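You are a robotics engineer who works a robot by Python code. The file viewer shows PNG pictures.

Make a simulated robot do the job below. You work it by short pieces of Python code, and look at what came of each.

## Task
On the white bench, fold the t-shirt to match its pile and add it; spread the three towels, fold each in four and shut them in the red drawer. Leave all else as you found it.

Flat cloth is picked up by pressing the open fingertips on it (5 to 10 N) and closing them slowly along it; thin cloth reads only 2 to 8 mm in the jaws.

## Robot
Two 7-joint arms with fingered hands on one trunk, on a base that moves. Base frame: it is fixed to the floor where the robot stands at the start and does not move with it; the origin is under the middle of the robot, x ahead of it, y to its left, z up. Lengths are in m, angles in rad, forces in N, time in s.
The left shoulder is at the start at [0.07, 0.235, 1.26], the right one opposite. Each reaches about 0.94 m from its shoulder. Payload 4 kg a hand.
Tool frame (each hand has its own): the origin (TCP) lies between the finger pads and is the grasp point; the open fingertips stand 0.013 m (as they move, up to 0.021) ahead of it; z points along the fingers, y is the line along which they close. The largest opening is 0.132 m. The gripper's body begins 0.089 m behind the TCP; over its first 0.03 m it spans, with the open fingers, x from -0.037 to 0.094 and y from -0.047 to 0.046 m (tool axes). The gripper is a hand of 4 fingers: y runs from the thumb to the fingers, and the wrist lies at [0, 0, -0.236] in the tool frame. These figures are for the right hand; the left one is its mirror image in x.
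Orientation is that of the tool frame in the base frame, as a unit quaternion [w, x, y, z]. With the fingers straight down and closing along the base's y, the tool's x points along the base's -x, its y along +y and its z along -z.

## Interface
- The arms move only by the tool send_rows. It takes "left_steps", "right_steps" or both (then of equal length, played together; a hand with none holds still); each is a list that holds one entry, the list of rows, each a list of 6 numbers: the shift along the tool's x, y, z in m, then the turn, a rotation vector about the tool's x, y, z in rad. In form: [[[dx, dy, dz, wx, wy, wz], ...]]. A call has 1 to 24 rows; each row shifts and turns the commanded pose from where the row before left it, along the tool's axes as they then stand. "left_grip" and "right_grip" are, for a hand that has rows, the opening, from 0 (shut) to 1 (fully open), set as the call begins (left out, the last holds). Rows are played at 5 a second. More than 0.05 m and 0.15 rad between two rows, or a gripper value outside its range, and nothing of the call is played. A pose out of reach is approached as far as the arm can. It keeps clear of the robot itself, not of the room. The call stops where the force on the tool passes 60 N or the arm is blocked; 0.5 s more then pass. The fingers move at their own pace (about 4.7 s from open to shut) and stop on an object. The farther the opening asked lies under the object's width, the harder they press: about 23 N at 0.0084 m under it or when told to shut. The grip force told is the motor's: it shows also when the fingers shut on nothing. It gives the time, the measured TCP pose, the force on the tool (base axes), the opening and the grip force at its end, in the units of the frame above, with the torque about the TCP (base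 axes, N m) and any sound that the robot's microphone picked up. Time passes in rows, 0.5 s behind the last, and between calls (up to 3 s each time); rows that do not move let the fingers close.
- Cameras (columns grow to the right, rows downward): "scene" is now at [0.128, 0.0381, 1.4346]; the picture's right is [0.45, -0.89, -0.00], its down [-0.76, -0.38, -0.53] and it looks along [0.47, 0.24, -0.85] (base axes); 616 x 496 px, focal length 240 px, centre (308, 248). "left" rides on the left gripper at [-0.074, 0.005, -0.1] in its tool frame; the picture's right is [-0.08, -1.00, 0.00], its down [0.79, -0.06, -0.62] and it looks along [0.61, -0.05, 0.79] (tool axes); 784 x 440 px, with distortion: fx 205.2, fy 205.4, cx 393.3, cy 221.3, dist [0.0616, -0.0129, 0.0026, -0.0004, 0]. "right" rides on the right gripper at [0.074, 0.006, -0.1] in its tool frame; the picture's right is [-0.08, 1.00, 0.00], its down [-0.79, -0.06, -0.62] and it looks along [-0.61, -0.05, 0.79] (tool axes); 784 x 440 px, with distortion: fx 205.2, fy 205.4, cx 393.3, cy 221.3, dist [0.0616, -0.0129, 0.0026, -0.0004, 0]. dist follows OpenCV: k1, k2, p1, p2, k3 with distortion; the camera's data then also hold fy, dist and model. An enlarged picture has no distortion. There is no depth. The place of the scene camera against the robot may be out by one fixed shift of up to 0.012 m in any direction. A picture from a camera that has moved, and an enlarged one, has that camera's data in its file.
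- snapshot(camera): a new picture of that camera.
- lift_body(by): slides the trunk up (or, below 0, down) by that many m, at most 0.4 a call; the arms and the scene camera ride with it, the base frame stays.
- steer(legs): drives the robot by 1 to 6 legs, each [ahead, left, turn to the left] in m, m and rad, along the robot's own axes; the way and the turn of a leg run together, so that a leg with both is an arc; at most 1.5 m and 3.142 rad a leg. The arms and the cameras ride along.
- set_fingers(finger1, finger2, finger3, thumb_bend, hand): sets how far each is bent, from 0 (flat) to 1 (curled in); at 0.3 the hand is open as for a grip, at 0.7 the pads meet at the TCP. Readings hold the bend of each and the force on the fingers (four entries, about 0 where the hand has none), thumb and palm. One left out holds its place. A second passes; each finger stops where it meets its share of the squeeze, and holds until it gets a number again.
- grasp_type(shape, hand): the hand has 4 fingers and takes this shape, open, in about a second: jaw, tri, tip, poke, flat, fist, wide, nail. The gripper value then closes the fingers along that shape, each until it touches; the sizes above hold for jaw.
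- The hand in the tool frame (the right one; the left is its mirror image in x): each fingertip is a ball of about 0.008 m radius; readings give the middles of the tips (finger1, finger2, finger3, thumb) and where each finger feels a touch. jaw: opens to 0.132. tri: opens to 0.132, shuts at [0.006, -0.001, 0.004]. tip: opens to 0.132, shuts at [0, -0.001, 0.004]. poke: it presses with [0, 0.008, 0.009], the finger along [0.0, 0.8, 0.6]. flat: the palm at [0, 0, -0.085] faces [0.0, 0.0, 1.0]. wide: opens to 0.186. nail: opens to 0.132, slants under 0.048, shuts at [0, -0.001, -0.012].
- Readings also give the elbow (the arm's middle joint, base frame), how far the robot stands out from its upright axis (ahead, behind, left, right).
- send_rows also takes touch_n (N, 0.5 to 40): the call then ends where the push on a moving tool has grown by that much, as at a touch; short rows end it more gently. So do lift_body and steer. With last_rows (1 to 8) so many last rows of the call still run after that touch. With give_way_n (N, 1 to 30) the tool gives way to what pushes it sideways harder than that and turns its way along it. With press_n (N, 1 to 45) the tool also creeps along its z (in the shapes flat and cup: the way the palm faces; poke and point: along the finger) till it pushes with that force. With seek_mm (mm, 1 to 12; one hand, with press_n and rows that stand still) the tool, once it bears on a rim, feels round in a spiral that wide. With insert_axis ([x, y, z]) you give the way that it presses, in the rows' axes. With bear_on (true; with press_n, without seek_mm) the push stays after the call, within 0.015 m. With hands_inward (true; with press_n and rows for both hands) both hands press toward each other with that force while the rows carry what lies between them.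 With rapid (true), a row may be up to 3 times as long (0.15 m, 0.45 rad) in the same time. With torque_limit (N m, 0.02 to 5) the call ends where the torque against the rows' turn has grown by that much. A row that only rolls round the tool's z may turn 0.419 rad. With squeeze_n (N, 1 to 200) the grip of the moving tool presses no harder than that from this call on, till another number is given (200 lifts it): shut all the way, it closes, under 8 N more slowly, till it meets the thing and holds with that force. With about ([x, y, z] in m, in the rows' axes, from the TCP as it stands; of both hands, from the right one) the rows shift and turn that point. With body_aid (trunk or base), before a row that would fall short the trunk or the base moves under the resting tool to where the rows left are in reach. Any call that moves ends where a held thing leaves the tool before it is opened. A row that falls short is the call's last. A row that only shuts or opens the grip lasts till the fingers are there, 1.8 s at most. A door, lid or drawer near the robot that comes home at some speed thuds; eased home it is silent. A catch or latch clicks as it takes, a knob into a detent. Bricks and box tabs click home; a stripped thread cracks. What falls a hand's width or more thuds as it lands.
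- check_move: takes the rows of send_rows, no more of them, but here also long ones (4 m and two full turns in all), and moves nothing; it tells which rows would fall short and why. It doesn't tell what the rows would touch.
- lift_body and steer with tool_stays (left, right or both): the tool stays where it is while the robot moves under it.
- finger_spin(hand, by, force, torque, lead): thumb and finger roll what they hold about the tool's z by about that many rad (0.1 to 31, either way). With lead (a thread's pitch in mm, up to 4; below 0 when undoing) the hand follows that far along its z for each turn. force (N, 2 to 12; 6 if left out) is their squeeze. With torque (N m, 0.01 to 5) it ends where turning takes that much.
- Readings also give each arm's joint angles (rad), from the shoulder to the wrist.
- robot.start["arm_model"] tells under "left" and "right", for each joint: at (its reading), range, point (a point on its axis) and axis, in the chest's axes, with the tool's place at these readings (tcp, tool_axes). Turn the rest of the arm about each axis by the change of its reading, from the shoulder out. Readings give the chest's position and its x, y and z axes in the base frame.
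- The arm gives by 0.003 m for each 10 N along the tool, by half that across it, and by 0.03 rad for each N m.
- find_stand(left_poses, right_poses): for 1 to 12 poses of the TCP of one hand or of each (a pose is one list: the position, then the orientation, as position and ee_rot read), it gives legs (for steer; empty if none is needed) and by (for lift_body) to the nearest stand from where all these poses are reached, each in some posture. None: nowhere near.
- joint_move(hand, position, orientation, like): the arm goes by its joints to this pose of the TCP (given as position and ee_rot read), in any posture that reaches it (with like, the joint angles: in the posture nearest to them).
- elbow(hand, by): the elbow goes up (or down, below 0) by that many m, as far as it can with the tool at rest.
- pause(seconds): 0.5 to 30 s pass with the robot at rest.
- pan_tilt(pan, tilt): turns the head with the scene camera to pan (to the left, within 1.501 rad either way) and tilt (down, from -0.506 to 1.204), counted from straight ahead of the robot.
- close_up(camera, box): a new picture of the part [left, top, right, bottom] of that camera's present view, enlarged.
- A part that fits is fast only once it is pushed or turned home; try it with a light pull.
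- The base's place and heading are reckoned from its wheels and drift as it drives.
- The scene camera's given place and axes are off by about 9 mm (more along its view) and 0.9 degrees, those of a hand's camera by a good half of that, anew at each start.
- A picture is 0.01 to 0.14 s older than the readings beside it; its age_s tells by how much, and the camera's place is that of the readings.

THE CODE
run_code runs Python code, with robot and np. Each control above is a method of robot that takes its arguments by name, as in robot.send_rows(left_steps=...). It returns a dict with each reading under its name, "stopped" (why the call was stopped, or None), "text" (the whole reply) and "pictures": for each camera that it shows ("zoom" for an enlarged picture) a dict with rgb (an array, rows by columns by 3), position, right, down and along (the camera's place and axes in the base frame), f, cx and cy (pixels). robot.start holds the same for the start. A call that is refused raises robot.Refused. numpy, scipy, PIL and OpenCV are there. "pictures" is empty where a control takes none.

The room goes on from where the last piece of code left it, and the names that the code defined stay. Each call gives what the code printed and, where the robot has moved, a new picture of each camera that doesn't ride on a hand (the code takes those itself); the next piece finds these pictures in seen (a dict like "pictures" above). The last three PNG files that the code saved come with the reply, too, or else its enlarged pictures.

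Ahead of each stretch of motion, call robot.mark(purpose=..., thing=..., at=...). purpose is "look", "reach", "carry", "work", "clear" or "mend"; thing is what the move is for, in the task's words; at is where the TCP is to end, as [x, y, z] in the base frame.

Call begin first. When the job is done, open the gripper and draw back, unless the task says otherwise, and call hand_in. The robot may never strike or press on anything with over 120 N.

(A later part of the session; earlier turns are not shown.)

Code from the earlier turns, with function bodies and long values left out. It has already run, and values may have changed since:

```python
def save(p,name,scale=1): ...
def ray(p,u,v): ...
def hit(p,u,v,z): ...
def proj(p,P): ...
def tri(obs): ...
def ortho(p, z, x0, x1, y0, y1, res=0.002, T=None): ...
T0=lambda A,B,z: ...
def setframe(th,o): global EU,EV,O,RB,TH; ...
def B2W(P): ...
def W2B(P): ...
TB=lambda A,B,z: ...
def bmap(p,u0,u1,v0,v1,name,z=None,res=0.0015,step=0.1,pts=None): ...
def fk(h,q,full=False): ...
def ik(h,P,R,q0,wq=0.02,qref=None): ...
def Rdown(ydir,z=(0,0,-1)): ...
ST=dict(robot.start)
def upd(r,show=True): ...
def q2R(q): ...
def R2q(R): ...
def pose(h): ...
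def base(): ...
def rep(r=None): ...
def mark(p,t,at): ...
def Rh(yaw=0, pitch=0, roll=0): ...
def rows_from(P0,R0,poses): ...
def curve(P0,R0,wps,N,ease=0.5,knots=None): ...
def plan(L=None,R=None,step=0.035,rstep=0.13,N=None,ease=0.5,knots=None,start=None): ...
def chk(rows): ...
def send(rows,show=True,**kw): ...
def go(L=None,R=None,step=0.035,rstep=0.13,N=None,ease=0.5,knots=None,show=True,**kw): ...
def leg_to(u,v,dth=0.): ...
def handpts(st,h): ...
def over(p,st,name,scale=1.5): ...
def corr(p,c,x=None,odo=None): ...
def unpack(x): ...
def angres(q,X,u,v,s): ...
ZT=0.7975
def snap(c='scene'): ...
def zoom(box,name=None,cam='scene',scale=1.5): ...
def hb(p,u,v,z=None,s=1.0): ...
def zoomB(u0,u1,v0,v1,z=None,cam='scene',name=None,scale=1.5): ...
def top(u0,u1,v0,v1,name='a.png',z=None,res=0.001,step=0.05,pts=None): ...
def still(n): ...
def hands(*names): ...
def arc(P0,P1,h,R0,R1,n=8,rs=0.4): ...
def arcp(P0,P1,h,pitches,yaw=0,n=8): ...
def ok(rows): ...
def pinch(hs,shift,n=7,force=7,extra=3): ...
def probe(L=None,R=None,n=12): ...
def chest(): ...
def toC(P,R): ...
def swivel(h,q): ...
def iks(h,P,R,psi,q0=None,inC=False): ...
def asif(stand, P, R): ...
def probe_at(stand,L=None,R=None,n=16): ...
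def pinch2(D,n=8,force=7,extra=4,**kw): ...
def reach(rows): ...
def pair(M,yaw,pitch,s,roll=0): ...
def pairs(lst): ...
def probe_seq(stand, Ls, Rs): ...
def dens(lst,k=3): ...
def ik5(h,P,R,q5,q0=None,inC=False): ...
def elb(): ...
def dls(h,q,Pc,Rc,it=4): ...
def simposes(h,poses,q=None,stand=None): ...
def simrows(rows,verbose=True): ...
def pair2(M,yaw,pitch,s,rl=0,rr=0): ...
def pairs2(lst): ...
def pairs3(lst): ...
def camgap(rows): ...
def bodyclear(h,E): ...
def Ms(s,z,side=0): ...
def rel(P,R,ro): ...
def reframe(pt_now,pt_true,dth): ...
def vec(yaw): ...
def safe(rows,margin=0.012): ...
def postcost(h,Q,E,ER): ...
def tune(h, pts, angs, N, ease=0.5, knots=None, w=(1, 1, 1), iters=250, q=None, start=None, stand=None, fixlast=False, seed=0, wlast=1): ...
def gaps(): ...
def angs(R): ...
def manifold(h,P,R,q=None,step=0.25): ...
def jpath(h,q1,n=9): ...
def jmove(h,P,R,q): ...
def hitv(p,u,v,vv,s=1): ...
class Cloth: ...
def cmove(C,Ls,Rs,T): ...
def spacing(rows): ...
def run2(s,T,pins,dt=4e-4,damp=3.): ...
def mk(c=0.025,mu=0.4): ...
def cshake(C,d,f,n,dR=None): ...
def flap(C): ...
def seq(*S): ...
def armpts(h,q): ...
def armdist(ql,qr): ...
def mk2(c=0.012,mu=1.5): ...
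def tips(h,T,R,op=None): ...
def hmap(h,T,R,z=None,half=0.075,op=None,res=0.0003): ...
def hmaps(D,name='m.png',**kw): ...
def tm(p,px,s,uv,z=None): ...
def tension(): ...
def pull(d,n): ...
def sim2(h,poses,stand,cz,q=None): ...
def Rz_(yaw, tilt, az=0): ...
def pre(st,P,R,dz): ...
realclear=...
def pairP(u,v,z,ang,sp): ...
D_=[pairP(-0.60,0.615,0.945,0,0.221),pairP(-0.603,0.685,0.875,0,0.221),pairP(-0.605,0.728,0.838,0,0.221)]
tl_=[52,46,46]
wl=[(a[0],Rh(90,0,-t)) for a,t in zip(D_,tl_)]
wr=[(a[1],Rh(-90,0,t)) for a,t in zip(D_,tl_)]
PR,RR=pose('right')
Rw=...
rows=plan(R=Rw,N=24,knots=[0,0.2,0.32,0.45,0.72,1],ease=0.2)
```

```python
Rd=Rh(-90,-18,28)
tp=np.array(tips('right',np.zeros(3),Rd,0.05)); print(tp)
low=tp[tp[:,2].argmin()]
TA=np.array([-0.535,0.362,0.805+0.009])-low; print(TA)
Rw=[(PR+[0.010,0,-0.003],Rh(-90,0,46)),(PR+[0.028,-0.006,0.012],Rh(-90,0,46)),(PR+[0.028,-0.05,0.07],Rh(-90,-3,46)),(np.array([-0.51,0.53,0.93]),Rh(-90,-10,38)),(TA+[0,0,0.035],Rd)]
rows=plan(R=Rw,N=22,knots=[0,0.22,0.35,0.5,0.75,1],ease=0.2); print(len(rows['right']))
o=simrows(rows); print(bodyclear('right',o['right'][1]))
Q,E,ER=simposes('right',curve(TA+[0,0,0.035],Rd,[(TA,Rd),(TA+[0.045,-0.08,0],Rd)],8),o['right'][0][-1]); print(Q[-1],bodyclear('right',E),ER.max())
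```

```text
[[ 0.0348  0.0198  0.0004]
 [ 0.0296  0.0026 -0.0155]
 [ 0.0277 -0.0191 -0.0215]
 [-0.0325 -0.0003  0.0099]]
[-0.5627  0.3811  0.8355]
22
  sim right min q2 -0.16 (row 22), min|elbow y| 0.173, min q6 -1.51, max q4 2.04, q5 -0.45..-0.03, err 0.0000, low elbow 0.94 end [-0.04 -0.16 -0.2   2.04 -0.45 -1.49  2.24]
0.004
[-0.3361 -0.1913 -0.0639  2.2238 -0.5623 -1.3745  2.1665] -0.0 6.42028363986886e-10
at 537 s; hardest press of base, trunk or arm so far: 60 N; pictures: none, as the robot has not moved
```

```python
for pit,ro in[(-28,28),(-35,25),(-35,35),(-42,25),(-42,35)]:
    Rd=Rh(-90,pit,ro); tp=np.array(tips('right',np.zeros(3),Rd,0.05)); low=tp[tp[:,2].argmin()]
    TA=np.array([-0.535,0.362,0.814])-low
    Rw=[(PR+[0.010,0,-0.003],Rh(-90,0,46)),(PR+[0.028,-0.006,0.012],Rh(-90,0,46)),(PR+[0.028,-0.05,0.07],Rh(-90,-5,46)),(np.array([-0.51,0.53,0.93]),Rh(-90,pit*0.6,38)),(TA+[0,0,0.035],Rd)]
    rows=plan(R=Rw,N=22,knots=[0,0.22,0.35,0.5,0.75,1],ease=0.2)
    o=simrows(rows,False)
    Q,E,ER=simposes('right',curve(TA+[0,0,0.035],Rd,[(TA,Rd),(TA+[0.045,-0.08,0],Rd)],8),o['right'][0][-1]); print(pit,ro,bodyclear('right',o['right'][1]),Q[-1].round(2),bodyclear('right',E),ER.max().round(4),E[-1,2]+1.28)
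```

```text
-28 28 -0.049 [-0.15 -0.4  -0.16  2.17  1.47 -1.59  0.22] -0.048 0.0309 0.9614337059511335
-35 25 -0.042 [-0.19 -0.12  0.24  2.12 -1.47 -0.97  3.  ] -0.039 0.0542 0.9350166345714929
-35 35 -0.038 [-0.3  -0.32  0.34  2.2  -1.32 -0.99  2.69] -0.03 0.0 0.9528484679284064
-42 25 -0.043 [-0.2  -0.09  0.29  2.08 -1.47 -0.79  3.  ] 0.002 0.0281 0.934389474907175
-42 35 -0.038 [-0.26 -0.3   0.44  2.15 -1.46 -0.85  2.82] -0.034 0.0 0.9479852678878022
at 537 s; hardest press of base, trunk or arm so far: 60 N; pictures: none, as the robot has not moved
```

```python
best_=None
for pit,ro in[(-12,30),(-18,28),(-18,20),(-22,22)]:
    Rd=Rh(-90,pit,ro); tp=np.array(tips('right',np.zeros(3),Rd,0.05)); low=tp[tp[:,2].argmin()]
    TA=np.array([-0.535,0.362,0.814])-low
    pts_=[PR+[0.010,0,-0.003],PR+[0.028,-0.006,0.012],PR+[0.035,-0.05,0.07],np.array([-0.49,0.53,0.94]),TA+[0,0,0.035]]
    kn=[0,0.22,0.35,0.5,0.75,1]
    w_=tune('right',pts_,[(-90,0,46),(-90,0,46),(-90,-3,46),(-90,pit*0.6,42),(-90,pit,ro)],N=22,ease=0.2,knots=kn,iters=200,fixlast=True,w=(0.6,0.6,0.6))
    w_[0]=(w_[0][0],Rh(-90,0,46)); w_[1]=(w_[1][0],Rh(-90,0,46))
    rows=plan(R=w_,N=22,knots=kn,ease=0.2); o=simrows(rows,False)
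    Q,E,ER=simposes('right',curve(TA+[0,0,0.035],Rd,[(TA,Rd),(TA+[0.045,-0.08,0],Rd)],8),o['right'][0][-1]); c_=min(bodyclear('right',o['right'][1]),bodyclear('right',E))
    print(pit,ro,len(rows['right']),c_,Q[-1].round(2))
    if best_ is None or c_>best_[0]: best_=(c_,rows,TA,Rd,pit,ro)
print(best_[0],best_[4:])
```

```text
right cost 0.18 [[-86.0, -1.0, 54.0], [-87.0, -1.0, 51.0], [-90.0, -1.0, 50.0], [-90.0, -3.0, 44.0], [-90.0, -12.0, 30.0]] end q [ 0.05  0.08 -0.48  2.04 -0.18 -1.49  2.3 ]
-12 30 22 0.027 [-0.2   0.27 -0.47  2.23 -0.15 -1.37  2.33]
right cost 1.96 [[-85.0, -3.0, 51.0], [-89.0, 7.0, 52.0], [-90.0, 15.0, 52.0], [-103.0, -2.0, 44.0], [-90.0, -18.0, 28.0]] end q [-0.04 -0.12 -0.38  2.05  0.29 -1.49  1.68]
-18 28 22 -0.009 [-0.37 -0.22 -0.2   2.23  0.09 -1.38  1.58]
right cost 0.87 [[-80.0, 5.0, 52.0], [-88.0, 19.0, 53.0], [-103.0, 32.0, 54.0], [-110.0, 6.0, 51.0], [-90.0, -18.0, 20.0]] end q [ 0.23 -0.01 -0.62  1.9   1.26 -1.73  1.04]
-18 20 30 -0.006 [-0.16 -0.07 -0.42  2.15  0.87 -1.6   1.13]
right cost 3.11 [[-76.0, 6.0, 54.0], [-87.0, 20.0, 56.0], [-100.0, 22.0, 58.0], [-112.0, 3.0, 49.0], [-90.0, -22.0, 22.0]] end q [ 0.16 -0.12 -0.49  1.93  1.28 -1.67  0.88]
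-22 22 23 -0.031 [-0.24 -0.29 -0.24  2.18  0.75 -1.55  0.98]
0.027 (-12, 30)
at 537 s; hardest press of base, trunk or arm so far: 60 N; pictures: none, as the robot has not moved
```

```python
c_,rows,TA,Rd,_,_=best_
if safe(rows):
    mark('reach','green towel',TA+[0,0,0.035])
    send(rows,right_grip=0.38)
    print(realclear('right'))
    top(-1.0,-0.3,0.15,0.85,'t.png')
    hands('h.png')
```

```text
sim right min q2 -0.06 (row 1), min|elbow y| 0.200, min q6 -1.51, max q4 2.04, q5 -0.19..-0.03, err 0.0000, low elbow 0.93 end [ 0.05  0.08 -0.48  2.04 -0.17 -1.49  2.29]
  clear {'right': 0.027} 
22 rows: every row is in reach
right fingertips at the last pose, as now bent (base frame): [[0.622, 1.093, 0.885], [0.612, 1.072, 0.862], [0.585, 1.082, 0.86], [0.603, 1.087, 0.872]]
t=541.8 stopped=None base=[-0.596 -0.134 -0.015] chestz=1.279
  l P=[-0.7159  0.7282  0.8375] y=[-1.  0. -0.] z=[ 0.    0.72 -0.69] F=[-0.4  0.   1.5] op=0.0000 gf=23.2 ff=[0.1, 0.1, 0.0, 0.0, 0.1, 0.0] q=[ 0.88  0.03 -0.61  0.66 -0.08 -0.7   2.23]
  r P=[-0.565   0.3795  0.8702] y=[ 0.98 -0.   -0.21] z=[-0.18  0.5  -0.85] F=[ 0.8 -0.2  0.6] op=0.0504 gf=0.0 ff=[0.0, 0.0, 0.1, 0.0, 0.0, 0.0] q=[ 0.04  0.09 -0.49  2.06 -0.12 -1.5   2.26]
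   right joints allow a turn about the tool's z of [1.92, -6.283]
   hardest press of base, trunk or arm so far 60 N
   stops so far 1
0.039
at 542 s; hardest press of base, trunk or arm so far: 60 N; pictures: scene, t.png, h.png
```

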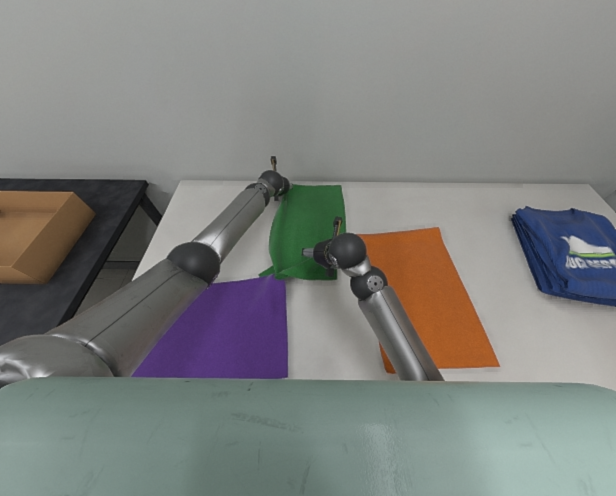

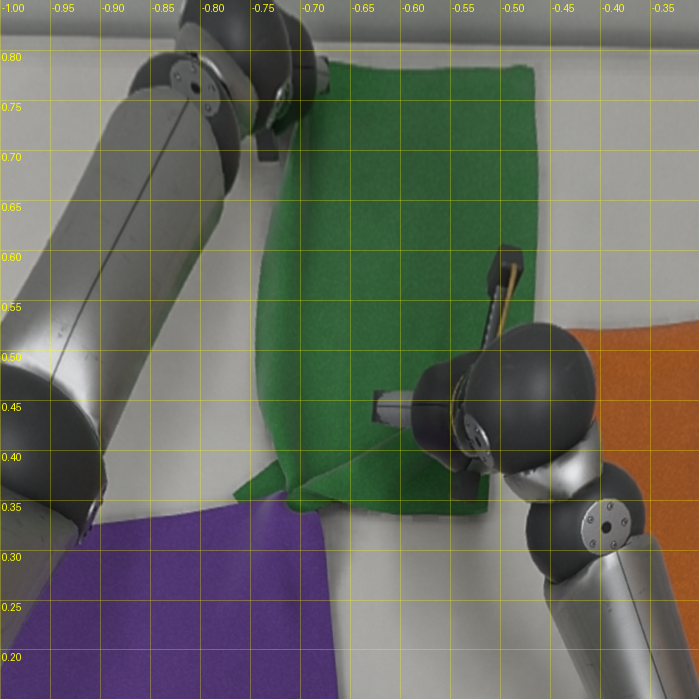

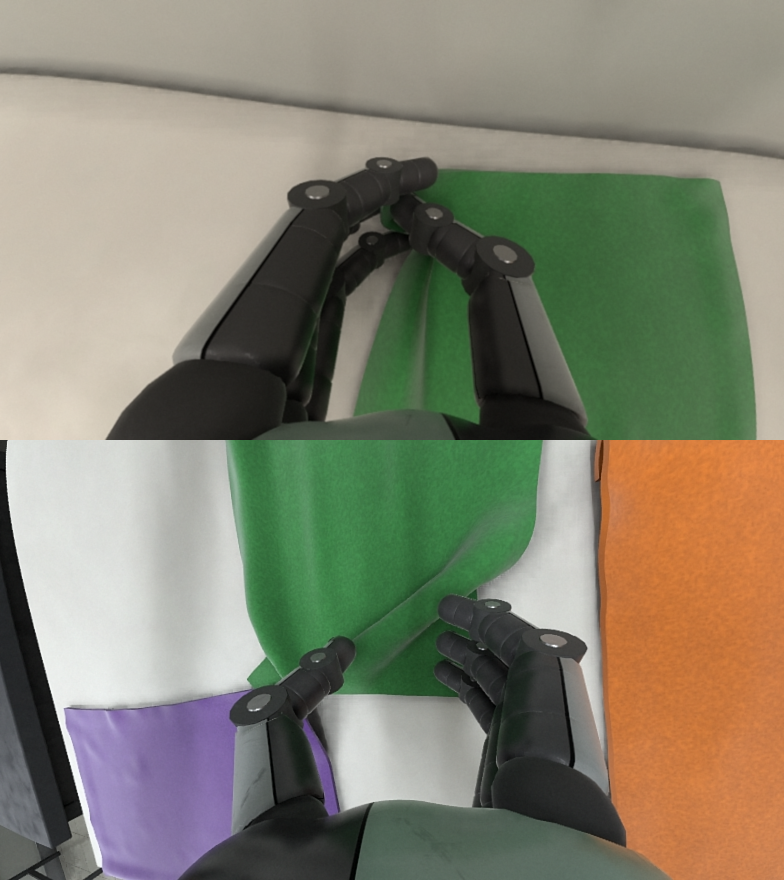

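```python
P,R=pose('right'); tp=tips('right',P,R); print(tp)
low=tp[tp[:,2].argmin()]; d=np.array([-0.534,0.360,0.817])-low
rows=plan(R=[(P+d,R)],N=4)
mark('work','green towel',P+d+[0.058,-0.05,0])
send(rows,show=False)
send({'right':still(3)},press_n=3,show=False); print(pose('right')[0],ST['right_force'])
P,R=pose('right'); dt=R.T@np.array([0.058,-0.05,0])/8
r=send({'right':[[*map(float,dt),0,0,0]]*8},press_n=3)
top(-1.0,-0.3,0.15,0.85,'t.png')
hands('h.png')
```

```text
[[-0.5311  0.4016  0.8702]
 [-0.5335  0.3811  0.859 ]
 [-0.5365  0.3611  0.8482]
 [-0.5994  0.3821  0.8754]]
[-0.5619  0.379   0.8384] [0.3, -1.2, 0.9]
t=545.9 stopped=None base=[-0.596 -0.134 -0.015] chestz=1.279
  l P=[-0.7162  0.7279  0.8377] y=[-1.  0. -0.] z=[ 0.    0.72 -0.69] F=[-0.3  0.2  1.6] op=0.0000 gf=23.2 ff=[0.1, 0.0, 0.0, 0.0, 0.0, 0.0] q=[ 0.88  0.03 -0.61  0.66 -0.08 -0.7   2.23]
  r P=[-0.5078  0.3383  0.8303] y=[ 0.98 -0.   -0.21] z=[-0.18  0.5  -0.84] F=[-2.   1.8 12.9] op=0.0493 gf=0.0 ff=[0.0, 0.0, 0.0, 0.0, 0.0, 0.0] q=[-0.2   0.09 -0.31  2.15 -0.18 -1.36  2.13]
   right joints allow a turn about the tool's z of [1.92, -6.283]
   hardest press of base, trunk or arm so far 60 N
   stops so far 1
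at 546 s; hardest press of base, trunk or arm so far: 60 N; pictures: scene, t.png, h.png
```

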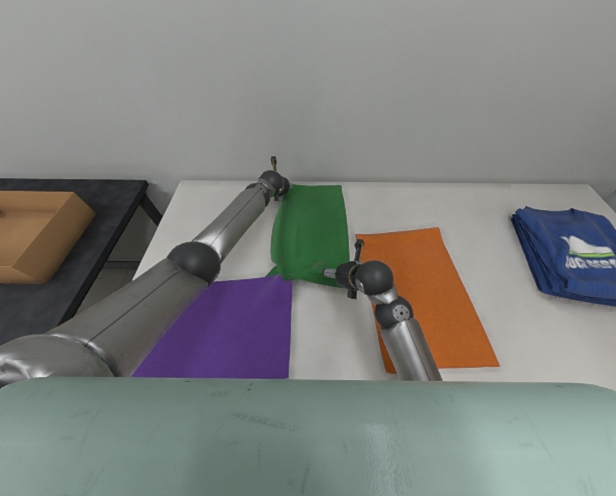

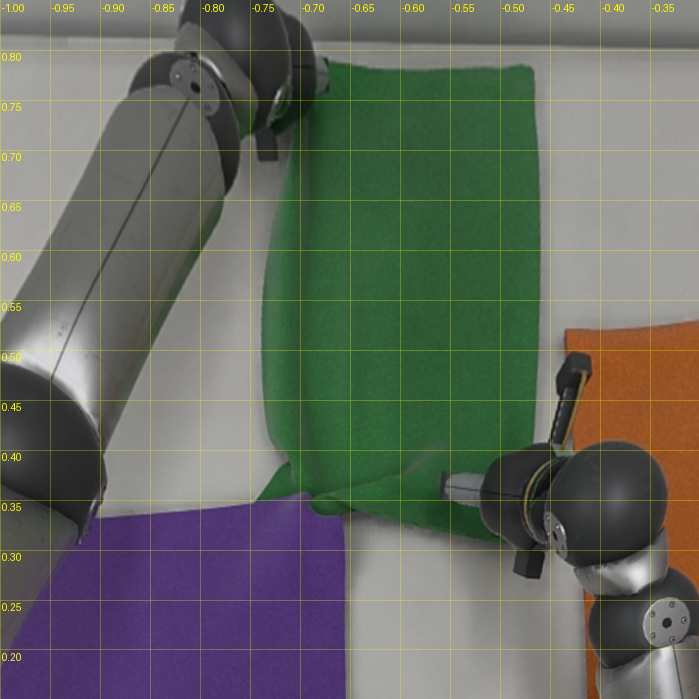

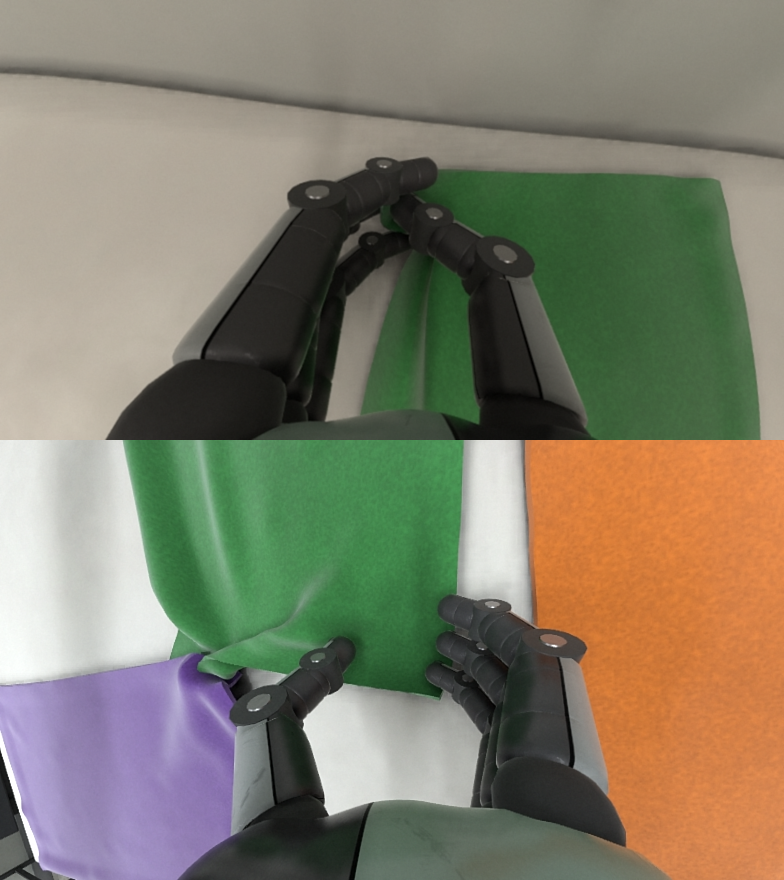

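```python
PL,RL=pose('left'); PR,RR=pose('right')
Lw=[(PL+[-0.010,0,-0.003],Rh(90,0,-46)),(PL+[-0.028,-0.004,0.006],Rh(90,0,-46)),(PL+[-0.034,-0.02,0.03],Rh(90,0,-46)),(np.array([-0.745,0.69,0.885]),Rh(90,0,-44))]
Rw=[(PR+[0.002,0.02,0.05],Rh(-90,-10,32)),(np.array([-0.50,0.48,0.92]),Rh(-90,-6,38)),(np.array([-0.49,0.60,0.91]),Rh(-90,-2,42)),(np.array([-0.485,0.69,0.885]),Rh(-90,0,44))]
rows=plan(L=Lw,R=Rw,N=16,knots=[0,0.3,0.55,0.77,1],ease=0.3)
if safe(rows):
    mark('clear','green towel',Lw[-1][0])
    send(rows,left_grip=0.38)
    top(-1.25,-0.1,0.0,0.85,'t.png')
    hands('h.png')
```

```text
sim left min q2 0.02 (row 1), min|elbow y| 0.224, min q6 -0.96, max q4 1.07, q5 -0.23..-0.09, err 0.0000, low elbow 1.05 end [ 0.75  0.16 -0.51  1.07 -0.23 -0.96  2.28]
  sim right min q2 0.05 (row 16), min|elbow y| 0.240, min q6 -1.52, max q4 2.19, q5 -0.17..-0.08, err 0.0000, low elbow 0.93 end [ 0.75  0.05 -0.49  1.01 -0.08 -0.97  2.12]
  clear {'left': 0.035, 'right': 0.039} camgap 0.260
16 rows: every row is in reach
left fingertips at the last pose, as now bent (base frame): [[0.866, 1.339, 0.903], [0.848, 1.357, 0.881], [0.833, 1.334, 0.87], [0.85, 1.339, 0.885]]
right fingertips at the last pose, as now bent (base frame): [[0.954, 1.07, 0.89], [0.939, 1.065, 0.874], [0.92, 1.066, 0.859], [0.917, 1.13, 0.875]]
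t=550.0 stopped=None base=[-0.596 -0.134 -0.015] chestz=1.279
  l P=[-0.745   0.6901  0.8857] y=[-1.   -0.01  0.  ] z=[-0.01  0.69 -0.72] F=[-0.1  0.   2. ] op=0.0503 gf=0.1 ff=[0.0, 0.1, 0.0, 0.0, 0.1, 0.0] q=[ 0.74  0.17 -0.52  1.1  -0.23 -0.99  2.3 ]
  r P=[-0.4832  0.6894  0.8772] y=[ 1. -0.  0.] z=[ 0.    0.69 -0.72] F=[ 1.1 -0.6  0.9] op=0.0504 gf=0.2 ff=[0.0, 0.1, 0.0, 0.1, 0.0, 0.0] q=[ 0.74  0.06 -0.5   1.04 -0.08 -0.98  2.12]
   left joints allow a turn about the tool's z of [6.283, -1.745]
   right joints allow a turn about the tool's z of [1.571, -6.283]
   hardest press of base, trunk or arm so far 60 N
   stops so far 1
at 550 s; hardest press of base, trunk or arm so far: 60 N; pictures: scene, t.png, h.png
```

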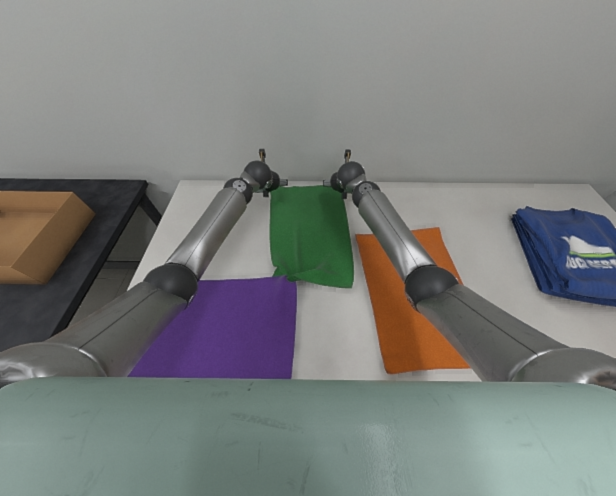

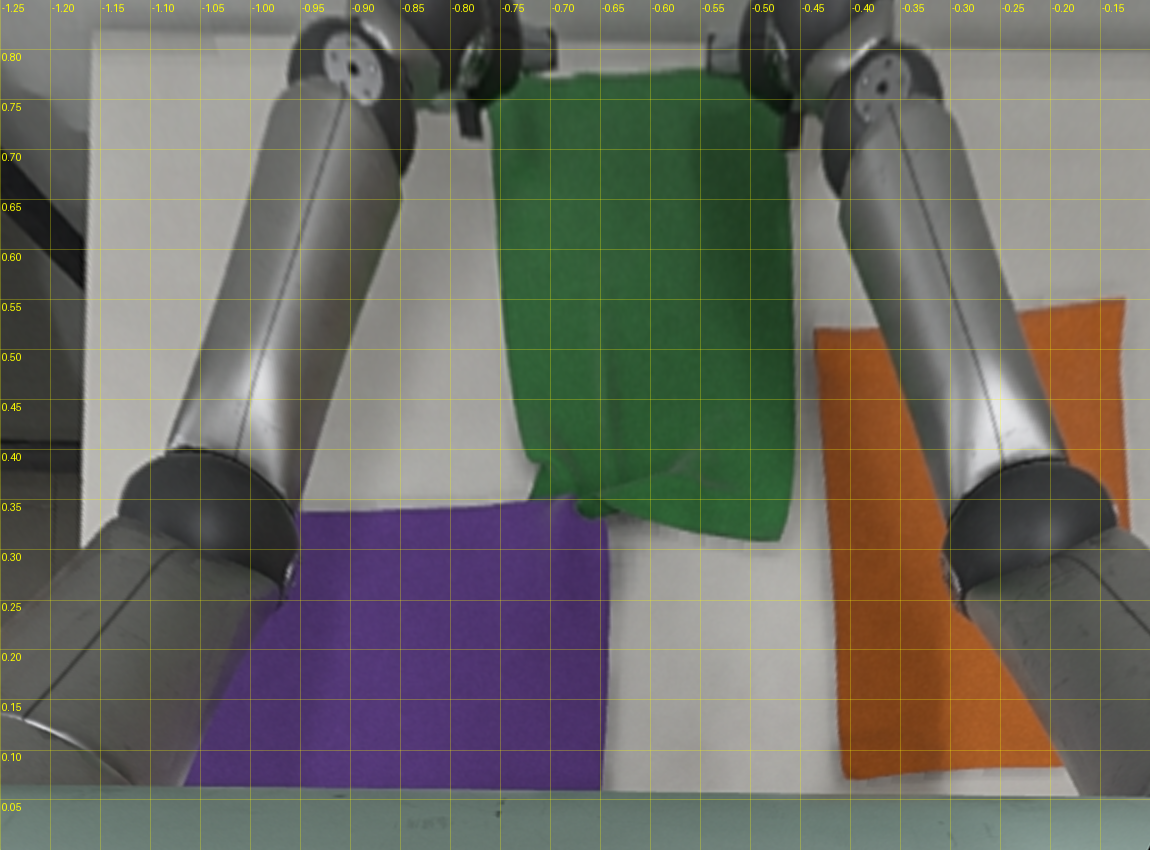

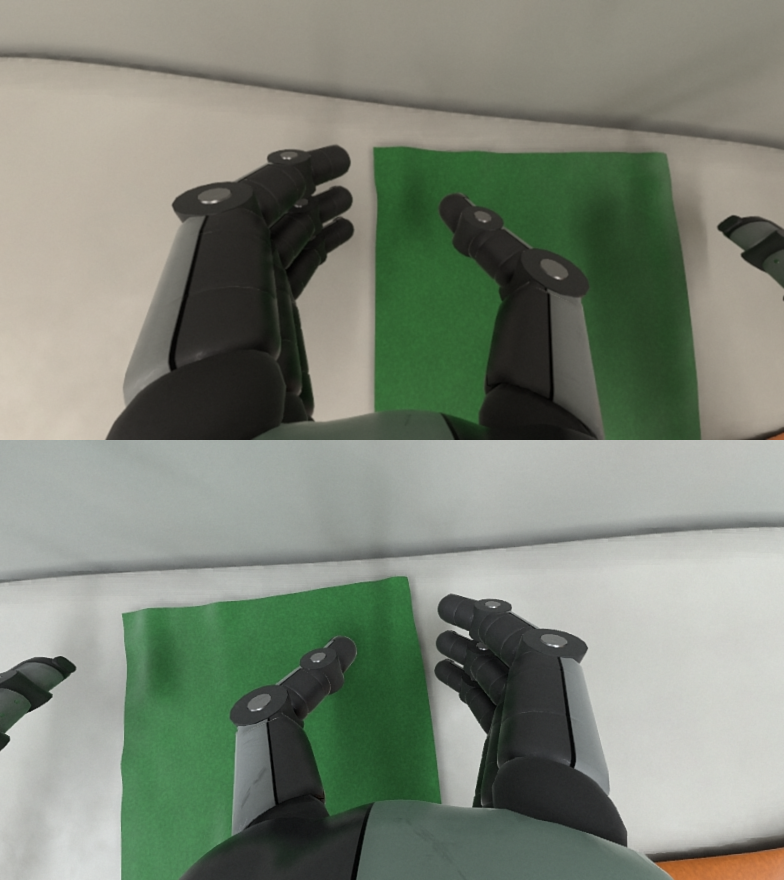

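```python
sl,sr=snap('left'),snap('right')
X,e=tri([(sl,374,147),(sr,123,173)]); G4=W2B(X); print('G4',G4,e)
X,e=tri([(sl,666,153),(sr,407,136)]); G3=W2B(X); print('G3',G3,e)
for z in(0.80,0.805): print(z,hb(sl,374,147,z),hb(sr,407,136,z),hb(sl,376,300,z),hb(sr,425,250,z))
for cz in(1.28,1.24,1.20):
    for tilt in(30,35,40,45):
        o=[]
        for h,u_,yw,sg in(('left',-0.735,90,-1),('right',-0.49,-90,1)):
            ps=curve(*pose(h),[(np.array([u_,0.738,0.815]),Rh(yw,-3,sg*tilt))],8)
            Q,E,ER=sim2(h,ps+[ps[-1]]*2,base(),cz); o.append('%s e%.3f q4 %.2f cl %.3f'%(h[0],ER[-1],Q[-1,3],bodyclear(h,E[-1])))
        print(cz,tilt,o)
```

```text
G4 [-0.7666  0.763   0.7962] [0.0039933857541773225, 0.003993385754177608]
G3 [-0.4695  0.7803  0.8008] [0.0032558267780347337, 0.0032558267780346977]
0.8 [-0.7666  0.7657  0.8   ] [-0.4695  0.777   0.8   ] [-0.7528  0.6166  0.8   ] [-0.4593  0.6607  0.8   ]
0.805 [-0.7662  0.7633  0.805 ] [-0.4698  0.7744  0.805 ] [-0.7528  0.618   0.805 ] [-0.4598  0.661   0.805 ]
1.28 30 ['l e0.269 q4 0.86 cl 0.039', 'r e0.752 q4 0.03 cl -0.023']
1.28 35 ['l e0.213 q4 0.93 cl 0.039', 'r e0.569 q4 1.06 cl 0.039']
1.28 40 ['l e0.329 q4 0.03 cl 0.022', 'r e1.006 q4 0.03 cl 0.039']
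1.28 45 ['l e0.000 q4 0.33 cl 0.032', 'r e0.016 q4 0.03 cl 0.017']
1.24 30 ['l e0.073 q4 0.81 cl 0.020', 'r e0.030 q4 0.09 cl 0.020']
1.24 35 ['l e0.002 q4 0.10 cl 0.026', 'r e0.010 q4 0.19 cl 0.021']
1.24 40 ['l e0.000 q4 0.48 cl 0.036', 'r e0.000 q4 0.30 cl 0.024']
1.24 45 ['l e0.000 q4 0.62 cl 0.039', 'r e0.000 q4 0.52 cl 0.028']
1.2 30 ['l e0.004 q4 0.05 cl 0.027', 'r e0.012 q4 0.10 cl 0.023']
1.2 35 ['l e0.000 q4 0.47 cl 0.035', 'r e0.000 q4 0.32 cl 0.025']
1.2 40 ['l e0.000 q4 0.66 cl 0.039', 'r e0.000 q4 0.57 cl 0.029']
1.2 45 ['l e0.000 q4 0.77 cl 0.039', 'r e0.000 q4 0.70 cl 0.032']
at 550 s; hardest press of base, trunk or arm so far: 60 N; pictures: none, as the robot has not moved
```

```python
mark('reach','purple towel',[-0.67,0.085,0.87])
r=upd(robot.steer(legs=[leg_to(-0.885,-0.335,np.radians(2))]),False)
if not r['stopped']: r=upd(robot.lift_body(by=1.38-ST['chest position'][2]),False)
rep(r)
p=top(-1.25,-0.4,-0.05,0.55,'t.png')
```

```text
t=554.7 stopped=None base=[-0.898 -0.342  0.041] chestz=1.379
  l P=[-1.0787  0.4775  0.9853] y=[-1.   -0.05  0.  ] z=[-0.04  0.69 -0.72] F=[ 0.2 -0.1  1.5] op=0.0502 gf=0.0 ff=[0.1, 0.1, 0.0, 0.1, 0.0, 0.0] q=[ 0.74  0.17 -0.52  1.1  -0.23 -0.99  2.3 ]
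  r P=[-0.8175  0.4881  0.9762] y=[1.   0.04 0.  ] z=[-0.03  0.69 -0.72] F=[ 1.  -0.6  0.9] op=0.0504 gf=0.1 ff=[0.0, 0.1, 0.1, 0.0, 0.0, 0.0] q=[ 0.74  0.06 -0.5   1.04 -0.08 -0.98  2.13]
   hardest press of base, trunk or arm so far 60 N
   stops so far 1
at 555 s; hardest press of base, trunk or arm so far: 60 N; pictures: scene, t.png
```

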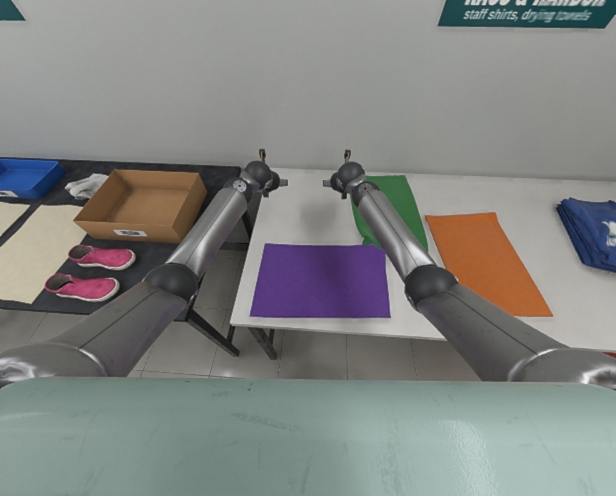

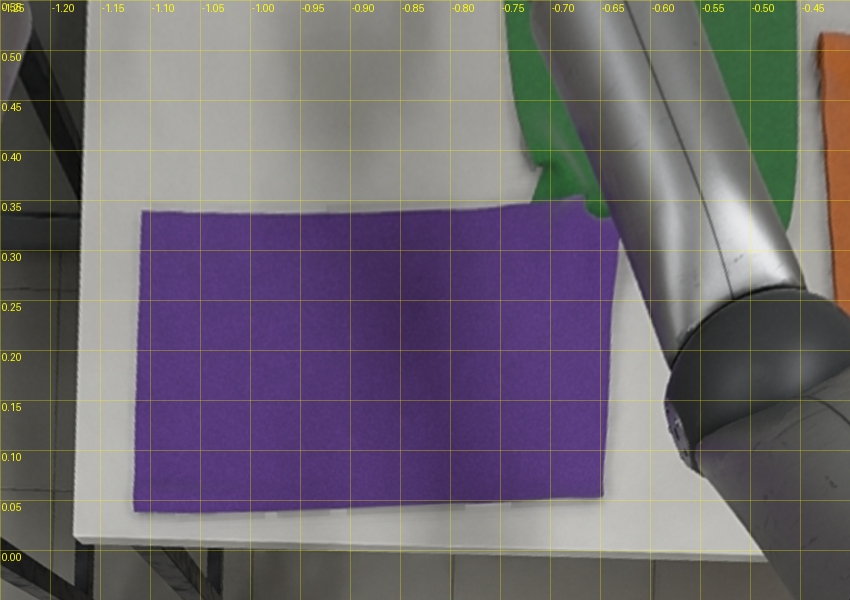

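```python
def conv(f,pts):
    W_=[B2W([p[0],p[1],ZT]) for p in pts]; f(); return [W2B(w)*[1,1,0] for w in W_]
NL,NR,FL,FR=conv(lambda:reframe((-1.176,0.013),(-1.18,0),-0.026),[(-1.116,0.038),(-0.648,0.054),(-1.108,0.339),(-0.632,0.345)])
print(NL,NR,FL,FR)
yP=float(np.degrees(np.arctan2(*(NR-NL)[[1,0]]))); print(yP)
TL=NL+0.021*vec(yP)+0.024*vec(yP-90); TR=NR+0.021*vec(yP)-0.024*vec(yP-90)
PL,RL=pose('left');PR,RR=pose('right')
wl=tune('left',[(PL+TL+[0,0,0.9])/2+[-0.02,0,0.02],TL+[0,0,0.875]],[(60,0,-15),(yP,8,0)],N=16,fixlast=True,knots=[0,0.5,1],iters=150,w=(0.5,0.5,0.5))
wr=tune('right',[(PR+TR+[0,0,0.9])/2+[0.02,0,0.02],TR+[0,0,0.875]],[(-60,0,15),(yP,8,0)],N=16,fixlast=True,knots=[0,0.5,1],iters=150,w=(0.5,0.5,0.5))
rows=plan(L=wl,R=wr,N=16,knots=[0,0.5,1]); print(len(rows['left'])); o=simrows(rows)
for h,T,F in(('left',TL,FL),('right',TR,FR)):
    ps=curve(T+[0,0,0.875],Rh(yP,8),[(T+[0,0,0.815],Rh(yP,5))],5)
    Q,E,ER=simposes(h,ps,o[h][0][-1]); print(h,bodyclear(h,o[h][1]),bodyclear(h,E),Q[-1].round(2))
    P0=T+0.021*vec(yP)+[0,0,0.817]; P1=P0+0.225*vec(yP)+[0,0,0.018]
    ps=curve(P0,Rh(yP,5),arcp(P0,P1,0.08,[5,5,0,-15,-25],yP),14,0.3,np.linspace(0,1,9))
    Q,E,ER=simposes(h,ps,Q[-1]); print(h,bodyclear(h,E),ER.max(),Q[:,5].min(),Q[-1].round(2))
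```

```text
frame 0.2797738052353084 [0.3976 0.4182 0.    ] base [-0.8928 -0.3478  0.0672]
[-1.1207  0.0266  0.    ] [-0.6532  0.0547  0.    ] [-1.1205  0.3277  0.    ] [-0.6448  0.346   0.    ]
3.4477576965741847
left cost 1.10 [[57.0, 34.0, 15.0], [3.0, 8.0, 0.0]] end q [-0.21 -0.06 -0.04  2.08 -0.39 -1.74  0.4 ]
right cost 0.99 [[-82.0, 48.0, 20.0], [3.0, 8.0, 0.0]] end q [-0.22 -0.08  0.1   2.1  -0.23 -1.73  0.1 ]
26
  sim left min q2 -0.08 (row 26), min|elbow y| 0.206, min q6 -2.01, max q4 2.07, q5 -0.63..-0.24, err 0.0000, low elbow 1.03 end [-0.21 -0.08 -0.01  2.07 -0.47 -1.74  0.44]
  sim right min q2 -0.09 (row 26), min|elbow y| 0.210, min q6 -1.90, max q4 2.11, q5 -0.26..0.08, err 0.0000, low elbow 1.03 end [-0.22 -0.09  0.12  2.1  -0.26 -1.73  0.12]
left 0.023 0.025 [-0.19 -0.02 -0.04  1.9  -0.46 -1.63  0.5 ]
left 0.012 1.5941797454281637 -1.9401922358388306 [ 1.81  0.26 -2.57  1.54 -0.66  1.04  2.99]
right 0.025 0.026 [-0.21 -0.04  0.09  1.92 -0.25 -1.62  0.16]
right -0.079 1.6682565287242586 -1.9373306397269736 [ 2.97 -0.4   2.57  0.03  1.47  2.01 -3.  ]
at 555 s; hardest press of base, trunk or arm so far: 60 N; pictures: none, as the robot has not moved
```

```python
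for bv in(-0.31,-0.29,-0.27):
  for cz in(1.38,1.35):
    st=(-0.888,bv,np.radians(3.5)); s_=''
    for h,T in(('left',TL),('right',TR)):
        q0=[-0.21,0.05,-0.1,2.07,-0.2,-1.74,0.3]
        ps=[(T+[0,0,0.875],Rh(yP,12))]*3+curve(T+[0,0,0.875],Rh(yP,12),[(T+[0,0,0.815],Rh(yP,5))],5)
        Q,E,ER=sim2(h,ps,st,cz,q0); s_+=' | %s pinch cl %.3f q4 %.2f q6 %.2f'%(h[0],bodyclear(h,E),Q[:,3].max(),Q[:,5].min())
        P0=T+0.021*vec(yP)+[0,0,0.817]; P1=P0+0.225*vec(yP)+[0,0,0.018]
        ps=curve(P0,Rh(yP,5),arcp(P0,P1,0.08,[5,8,0,-15,-25],yP),14,0.3,np.linspace(0,1,9))
        Q,E,ER=sim2(h,ps,st,cz,Q[-1]); s_+=' fold cl %.3f e %.3f q6 %.2f q4end %.2f'%(bodyclear(h,E),ER.max(),Q[:,5].min(),Q[-1,3])
    print(bv,cz,s_)
```

```text
-0.31 1.38  | l pinch cl 0.039 q4 2.21 q6 -1.62 fold cl -0.040 e 0.788 q6 -2.01 q4end 0.03 | r pinch cl 0.031 q4 2.21 q6 -1.62 fold cl 0.030 e 0.196 q6 -1.99 q4end 0.03
-0.31 1.35  | l pinch cl 0.039 q4 2.28 q6 -1.71 fold cl 0.017 e 0.194 q6 -2.01 q4end 0.14 | r pinch cl 0.027 q4 2.29 q6 -1.71 fold cl 0.028 e 0.065 q6 -2.01 q4end 0.03
-0.29 1.38  | l pinch cl 0.039 q4 2.25 q6 -1.60 fold cl 0.023 e 0.003 q6 -2.01 q4end 0.30 | r pinch cl 0.032 q4 2.26 q6 -1.60 fold cl 0.029 e 0.003 q6 -2.01 q4end 0.24
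-0.29 1.35  | l pinch cl 0.039 q4 2.33 q6 -1.69 fold cl 0.025 e 1.728 q6 -2.01 q4end 2.51 | r pinch cl 0.027 q4 2.33 q6 -1.69 fold cl 0.011 e 1.485 q6 -2.01 q4end 0.03
-0.27 1.38  | l pinch cl 0.039 q4 2.29 q6 -1.58 fold cl 0.017 e 0.021 q6 -2.01 q4end 0.64 | r pinch cl 0.033 q4 2.30 q6 -1.57 fold cl 0.023 e 0.023 q6 -2.01 q4end 0.63
-0.27 1.35  | l pinch cl 0.039 q4 2.37 q6 -1.67 fold cl -0.061 e 1.299 q6 -2.01 q4end 2.51 | r pinch cl 0.028 q4 2.37 q6 -1.66 fold cl -0.032 e 1.417 q6 -2.01 q4end 1.92
at 555 s; hardest press of base, trunk or arm so far: 60 N; pictures: none, as the robot has not moved
```

```python
for bv,cz in[(-0.295,1.38),(-0.28,1.38),(-0.28,1.41),(-0.265,1.41)]:
  for pits in([5,10,6,-6,-18],[5,10,4,-10,-22]):
    st=(-0.888,bv,np.radians(3.5)); s_=''
    for h,T in(('left',TL),('right',TR)):
        q0=[-0.21,0.05,-0.1,2.07,-0.2,-1.74,0.3]
        ps=[(T+[0,0,0.875],Rh(yP,12))]*3+curve(T+[0,0,0.875],Rh(yP,12),[(T+[0,0,0.815],Rh(yP,5))],5)
        Q,E,ER=sim2(h,ps,st,cz,q0); s_+=' | %s cl %.3f q4 %.2f'%(h[0],bodyclear(h,E),Q[:,3].max())
        P0=T+0.021*vec(yP)+[0,0,0.817]; P1=P0+0.225*vec(yP)+[0,0,0.018]
        ps=curve(P0,Rh(yP,5),arcp(P0,P1,0.07,pits,yP),14,0.3,np.linspace(0,1,9))
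        Q,E,ER=sim2(h,ps,st,cz,Q[-1]); s_+=' fold cl %.3f e %.3f q6 %.2f q4end %.2f'%(bodyclear(h,E),ER.max(),Q[:,5].min(),Q[-1,3])
    print(bv,cz,pits[-1],s_)
```

```text
-0.295 1.38 -18  | l cl 0.039 q4 2.24 fold cl 0.025 e 0.000 q6 -1.89 q4end 0.71 | r cl 0.032 q4 2.25 fold cl 0.031 e 0.000 q6 -1.89 q4end 0.70
-0.295 1.38 -22  | l cl 0.039 q4 2.24 fold cl 0.024 e 0.000 q6 -1.93 q4end 0.49 | r cl 0.032 q4 2.25 fold cl 0.030 e 0.000 q6 -1.93 q4end 0.48
-0.28 1.38 -18  | l cl 0.039 q4 2.27 fold cl 0.025 e 0.000 q6 -1.91 q4end 0.84 | r cl 0.032 q4 2.28 fold cl 0.030 e 0.000 q6 -1.91 q4end 0.83
-0.28 1.38 -22  | l cl 0.039 q4 2.27 fold cl 0.024 e 0.000 q6 -1.95 q4end 0.68 | r cl 0.032 q4 2.28 fold cl 0.030 e 0.000 q6 -1.95 q4end 0.67
-0.28 1.41 -18  | l cl 0.039 q4 2.20 fold cl 0.026 e 0.000 q6 -1.83 q4end 0.69 | r cl 0.039 q4 2.20 fold cl 0.033 e 0.000 q6 -1.83 q4end 0.68
-0.28 1.41 -22  | l cl 0.039 q4 2.20 fold cl 0.025 e 0.000 q6 -1.87 q4end 0.46 | r cl 0.039 q4 2.20 fold cl 0.032 e 0.000 q6 -1.87 q4end 0.44
-0.265 1.41 -18  | l cl 0.039 q4 2.22 fold cl 0.026 e 0.000 q6 -1.84 q4end 0.82 | r cl 0.039 q4 2.23 fold cl 0.032 e 0.000 q6 -1.84 q4end 0.81
-0.265 1.41 -22  | l cl 0.039 q4 2.22 fold cl 0.025 e 0.000 q6 -1.89 q4end 0.65 | r cl 0.039 q4 2.23 fold cl 0.032 e 0.000 q6 -1.89 q4end 0.64
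at 555 s; hardest press of base, trunk or arm so far: 60 N; pictures: none, as the robot has not moved
```

```python
mark('reach','purple towel',TR+[0,0,0.875])
r=upd(robot.steer(legs=[leg_to(-0.88,-0.285,np.radians(3.5))]))
PL,RL=pose('left');PR,RR=pose('right')
kn=[0,0.5,1]
wl=tune('left',[(PL+TL+[0,0,0.9])/2+[-0.02,0,0.01],TL+[0,0,0.875]],[(50,18,-18),(yP,10,0)],N=18,fixlast=True,knots=kn,iters=150,w=(1,1,1))
wr=tune('right',[(PR+TR+[0,0,0.9])/2+[0.03,0,0.01],TR+[0,0,0.875]],[(-48,18,18),(yP,10,0)],N=18,fixlast=True,knots=kn,iters=150,w=(1,1,1))
rows=plan(L=wl,R=wr,N=18,knots=kn); print(len(rows['left'])); print(safe(rows))
```

```text
t=556.4 stopped=None base=[-0.879 -0.283  0.055] chestz=1.379
  l P=[-1.0747  0.5317  0.9858] y=[-1.   -0.07  0.  ] z=[-0.05  0.69 -0.72] F=[0.5 0.2 1.8] op=0.0502 gf=0.1 ff=[0.0, 0.0, 0.0, 0.0, 0.0, 0.0] q=[ 0.74  0.17 -0.51  1.11 -0.23 -0.99  2.3 ]
  r P=[-0.8132  0.5473  0.9769] y=[1.   0.06 0.  ] z=[-0.04  0.69 -0.72] F=[ 0.9 -0.9  1.2] op=0.0504 gf=0.2 ff=[0.1, 0.0, 0.0, 0.0, 0.0, 0.0] q=[ 0.74  0.06 -0.5   1.04 -0.08 -0.98  2.13]
   hardest press of base, trunk or arm so far 60 N
   stops so far 1
left cost 0.98 [[62.0, 51.0, -9.0], [3.0, 10.0, 0.0]] end q [-0.44 -0.06  0.02  2.25 -0.45 -1.65  0.4 ]
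right cost 0.84 [[-56.0, 46.0, 9.0], [3.0, 10.0, 0.0]] end q [-0.44 -0.06  0.05  2.25 -0.31 -1.64  0.22]
20
  sim left min q2 -0.06 (row 20), min|elbow y| 0.215, min q6 -1.83, max q4 2.25, q5 -0.45..-0.23, err 0.0000, low elbow 1.05 end [-0.44 -0.06  0.03  2.25 -0.45 -1.65  0.4 ]
  sim right min q2 -0.07 (row 20), min|elbow y| 0.215, min q6 -1.80, max q4 2.25, q5 -0.32..-0.08, err 0.0000, low elbow 1.05 end [-0.44 -0.07  0.05  2.25 -0.32 -1.64  0.23]
  clear {'left': 0.027, 'right': 0.027} camgap 0.178
20 rows: every row is in reach
left fingertips at the last pose, as now bent (base frame): [[0.18, 1.477, 0.876], [0.172, 1.498, 0.876], [0.164, 1.52, 0.876], [0.109, 1.476, 0.865]]
right fingertips at the last pose, as now bent (base frame): [[0.304, 1.124, 0.876], [0.312, 1.102, 0.876], [0.32, 1.081, 0.876], [0.248, 1.08, 0.866]]
True
at 556 s; hardest press of base, trunk or arm so far: 60 N; pictures: scene
```

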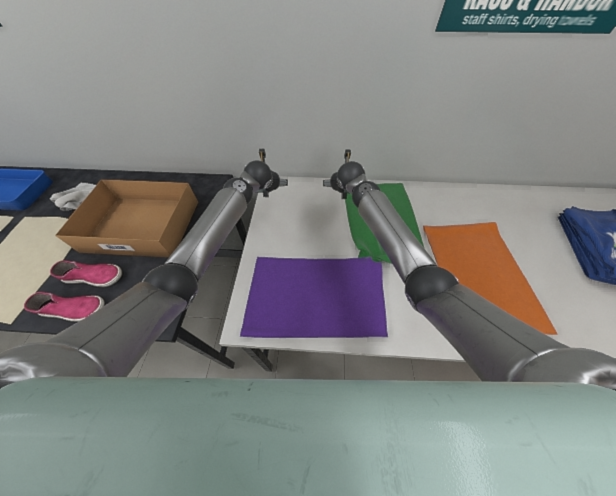

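```python
done_=False
for az,tl2 in[(0,28),(10,30),(20,32),(30,35)]:
    wl=[((PL+TL+[0,0,0.9])/2+[-0.02,0,0.0],Rz_(48,tl2,az)),(TL+[0,0,0.875],Rh(yP,10))]
    wr=[((PR+TR+[0,0,0.9])/2+[0.03,0,0.0],Rz_(-43,tl2,-az+6)),(TR+[0,0,0.875],Rh(yP,10))]
    rows=plan(L=wl,R=wr,N=18,knots=kn); o=simrows(rows); c_={h:bodyclear(h,o[h][1]) for h in o}; print(az,len(rows['left']),c_,camgap(rows))
    if min(c_.values())>0.016: done_=True; break
if done_ and safe(rows):
    send(rows); print(realclear('left'),realclear('right'))
    hmaps({'left':(TL+[0,0,0.815],Rh(yP,5)),'right':(TR+[0,0,0.815],Rh(yP,5))})
    hands('h.png')
```

```text
sim left min q2 -0.40 (row 15), min|elbow y| 0.111, min q6 -1.73, max q4 2.21, q5 -1.47..-0.28, err 0.0000, low elbow 1.05 end [-0.3  -0.39  0.38  2.21 -1.24 -1.72  0.72]
  sim right min q2 -0.40 (row 15), min|elbow y| 0.113, min q6 -1.72, max q4 2.22, q5 -1.36..-0.12, err 0.0000, low elbow 1.04 end [-0.29 -0.4   0.43  2.22 -1.16 -1.71  0.58]
0 18 {'left': -0.038, 'right': -0.037} 0.26027342440074497
  sim left min q2 -0.40 (row 18), min|elbow y| 0.110, min q6 -1.73, max q4 2.21, q5 -1.47..-0.28, err 0.0000, low elbow 1.04 end [-0.29 -0.4   0.39  2.21 -1.26 -1.73  0.73]
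  sim right min q2 -0.40 (row 17), min|elbow y| 0.113, min q6 -1.71, max q4 2.22, q5 -1.25..-0.12, err 0.0000, low elbow 1.03 end [-0.29 -0.4   0.43  2.22 -1.16 -1.71  0.58]
10 18 {'left': -0.039, 'right': -0.037} 0.26027342440074513
  sim left min q2 -0.40 (row 17), min|elbow y| 0.110, min q6 -1.73, max q4 2.21, q5 -1.33..-0.27, err 0.0000, low elbow 1.03 end [-0.3  -0.4   0.39  2.21 -1.26 -1.73  0.73]
  sim right min q2 -0.38 (row 18), min|elbow y| 0.119, min q6 -1.70, max q4 2.22, q5 -1.11..-0.11, err 0.0000, low elbow 1.03 end [-0.3  -0.38  0.41  2.22 -1.11 -1.7   0.56]
20 18 {'left': -0.038, 'right': -0.033} 0.24297424750662253
  sim left min q2 -0.34 (row 18), min|elbow y| 0.127, min q6 -1.71, max q4 2.22, q5 -1.14..-0.26, err 0.0000, low elbow 1.03 end [-0.33 -0.34  0.33  2.22 -1.14 -1.71  0.69]
  sim right min q2 -0.29 (row 18), min|elbow y| 0.145, min q6 -1.68, max q4 2.23, q5 -0.90..-0.10, err 0.0000, low elbow 1.03 end [-0.36 -0.29  0.3   2.23 -0.9  -1.68  0.48]
30 18 {'left': -0.028, 'right': -0.014} 0.22005136933026787
at 556 s; hardest press of base, trunk or arm so far: 60 N; pictures: none, as the robot has not moved
```

```python
wl=[((PL+TL+[0,0,0.9])/2+[-0.02,0,0.01],Rh(62,51,-9)),(TL+[0,0,0.875],Rh(yP,10))]
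wr=[((PR+TR+[0,0,0.9])/2+[0.03,0,0.01],Rh(-56,46,9)),(TR+[0,0,0.875],Rh(yP,10))]
rows=plan(L=wl,R=wr,N=18,knots=kn)
if safe(rows):
    mark('reach','purple towel',TR+[0,0,0.875])
    send(rows); print(realclear('left'),realclear('right'))
    hmaps({'left':(TL+[0,0,0.815],Rh(yP,5)),'right':(TR+[0,0,0.815],Rh(yP,5))})
    hands('h.png')
    top(-1.25,-0.4,-0.05,0.55,'t.png')
```

```text
sim left min q2 -0.06 (row 21), min|elbow y| 0.215, min q6 -1.82, max q4 2.25, q5 -0.45..-0.23, err 0.0000, low elbow 1.05 end [-0.43 -0.06  0.03  2.25 -0.45 -1.65  0.4 ]
  sim right min q2 -0.07 (row 21), min|elbow y| 0.215, min q6 -1.79, max q4 2.25, q5 -0.31..-0.08, err 0.0000, low elbow 1.05 end [-0.44 -0.07  0.05  2.25 -0.31 -1.64  0.22]
  clear {'left': 0.027, 'right': 0.027} camgap 0.182
21 rows: every row is in reach
left fingertips at the last pose, as now bent (base frame): [[0.18, 1.477, 0.876], [0.172, 1.499, 0.876], [0.164, 1.52, 0.876], [0.109, 1.476, 0.865]]
right fingertips at the last pose, as now bent (base frame): [[0.304, 1.124, 0.876], [0.312, 1.102, 0.876], [0.319, 1.081, 0.876], [0.248, 1.08, 0.866]]
t=561.1 stopped=None base=[-0.88  -0.283  0.055] chestz=1.380
  l P=[-1.0988  0.0479  0.875 ] y=[-0.06  0.98  0.17] z=[-0.01  0.17 -0.98] F=[ 0.2 -0.3  1.6] op=0.0502 gf=0.1 ff=[0.0, 0.1, 0.0, 0.0, 0.0, 0.0] q=[-0.43 -0.06  0.03  2.25 -0.47 -1.65  0.41]
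  r P=[-0.679   0.0723  0.8751] y=[-0.06  0.98  0.17] z=[-0.01  0.17 -0.99] F=[ 0.1 -0.2  0.1] op=0.0504 gf=0.2 ff=[0.0, 0.0, 0.0, 0.1, 0.0, 0.0] q=[-0.44 -0.07  0.06  2.25 -0.32 -1.64  0.22]
   left joints allow a turn about the tool's z of [0.873, -3.142]
   right joints allow a turn about the tool's z of [3.316, -0.698]
   hardest press of base, trunk or arm so far 60 N
   stops so far 1
0.027 0.026
at 561 s; hardest press of base, trunk or arm so far: 60 N; pictures: scene, m.png, h.png, t.png
```

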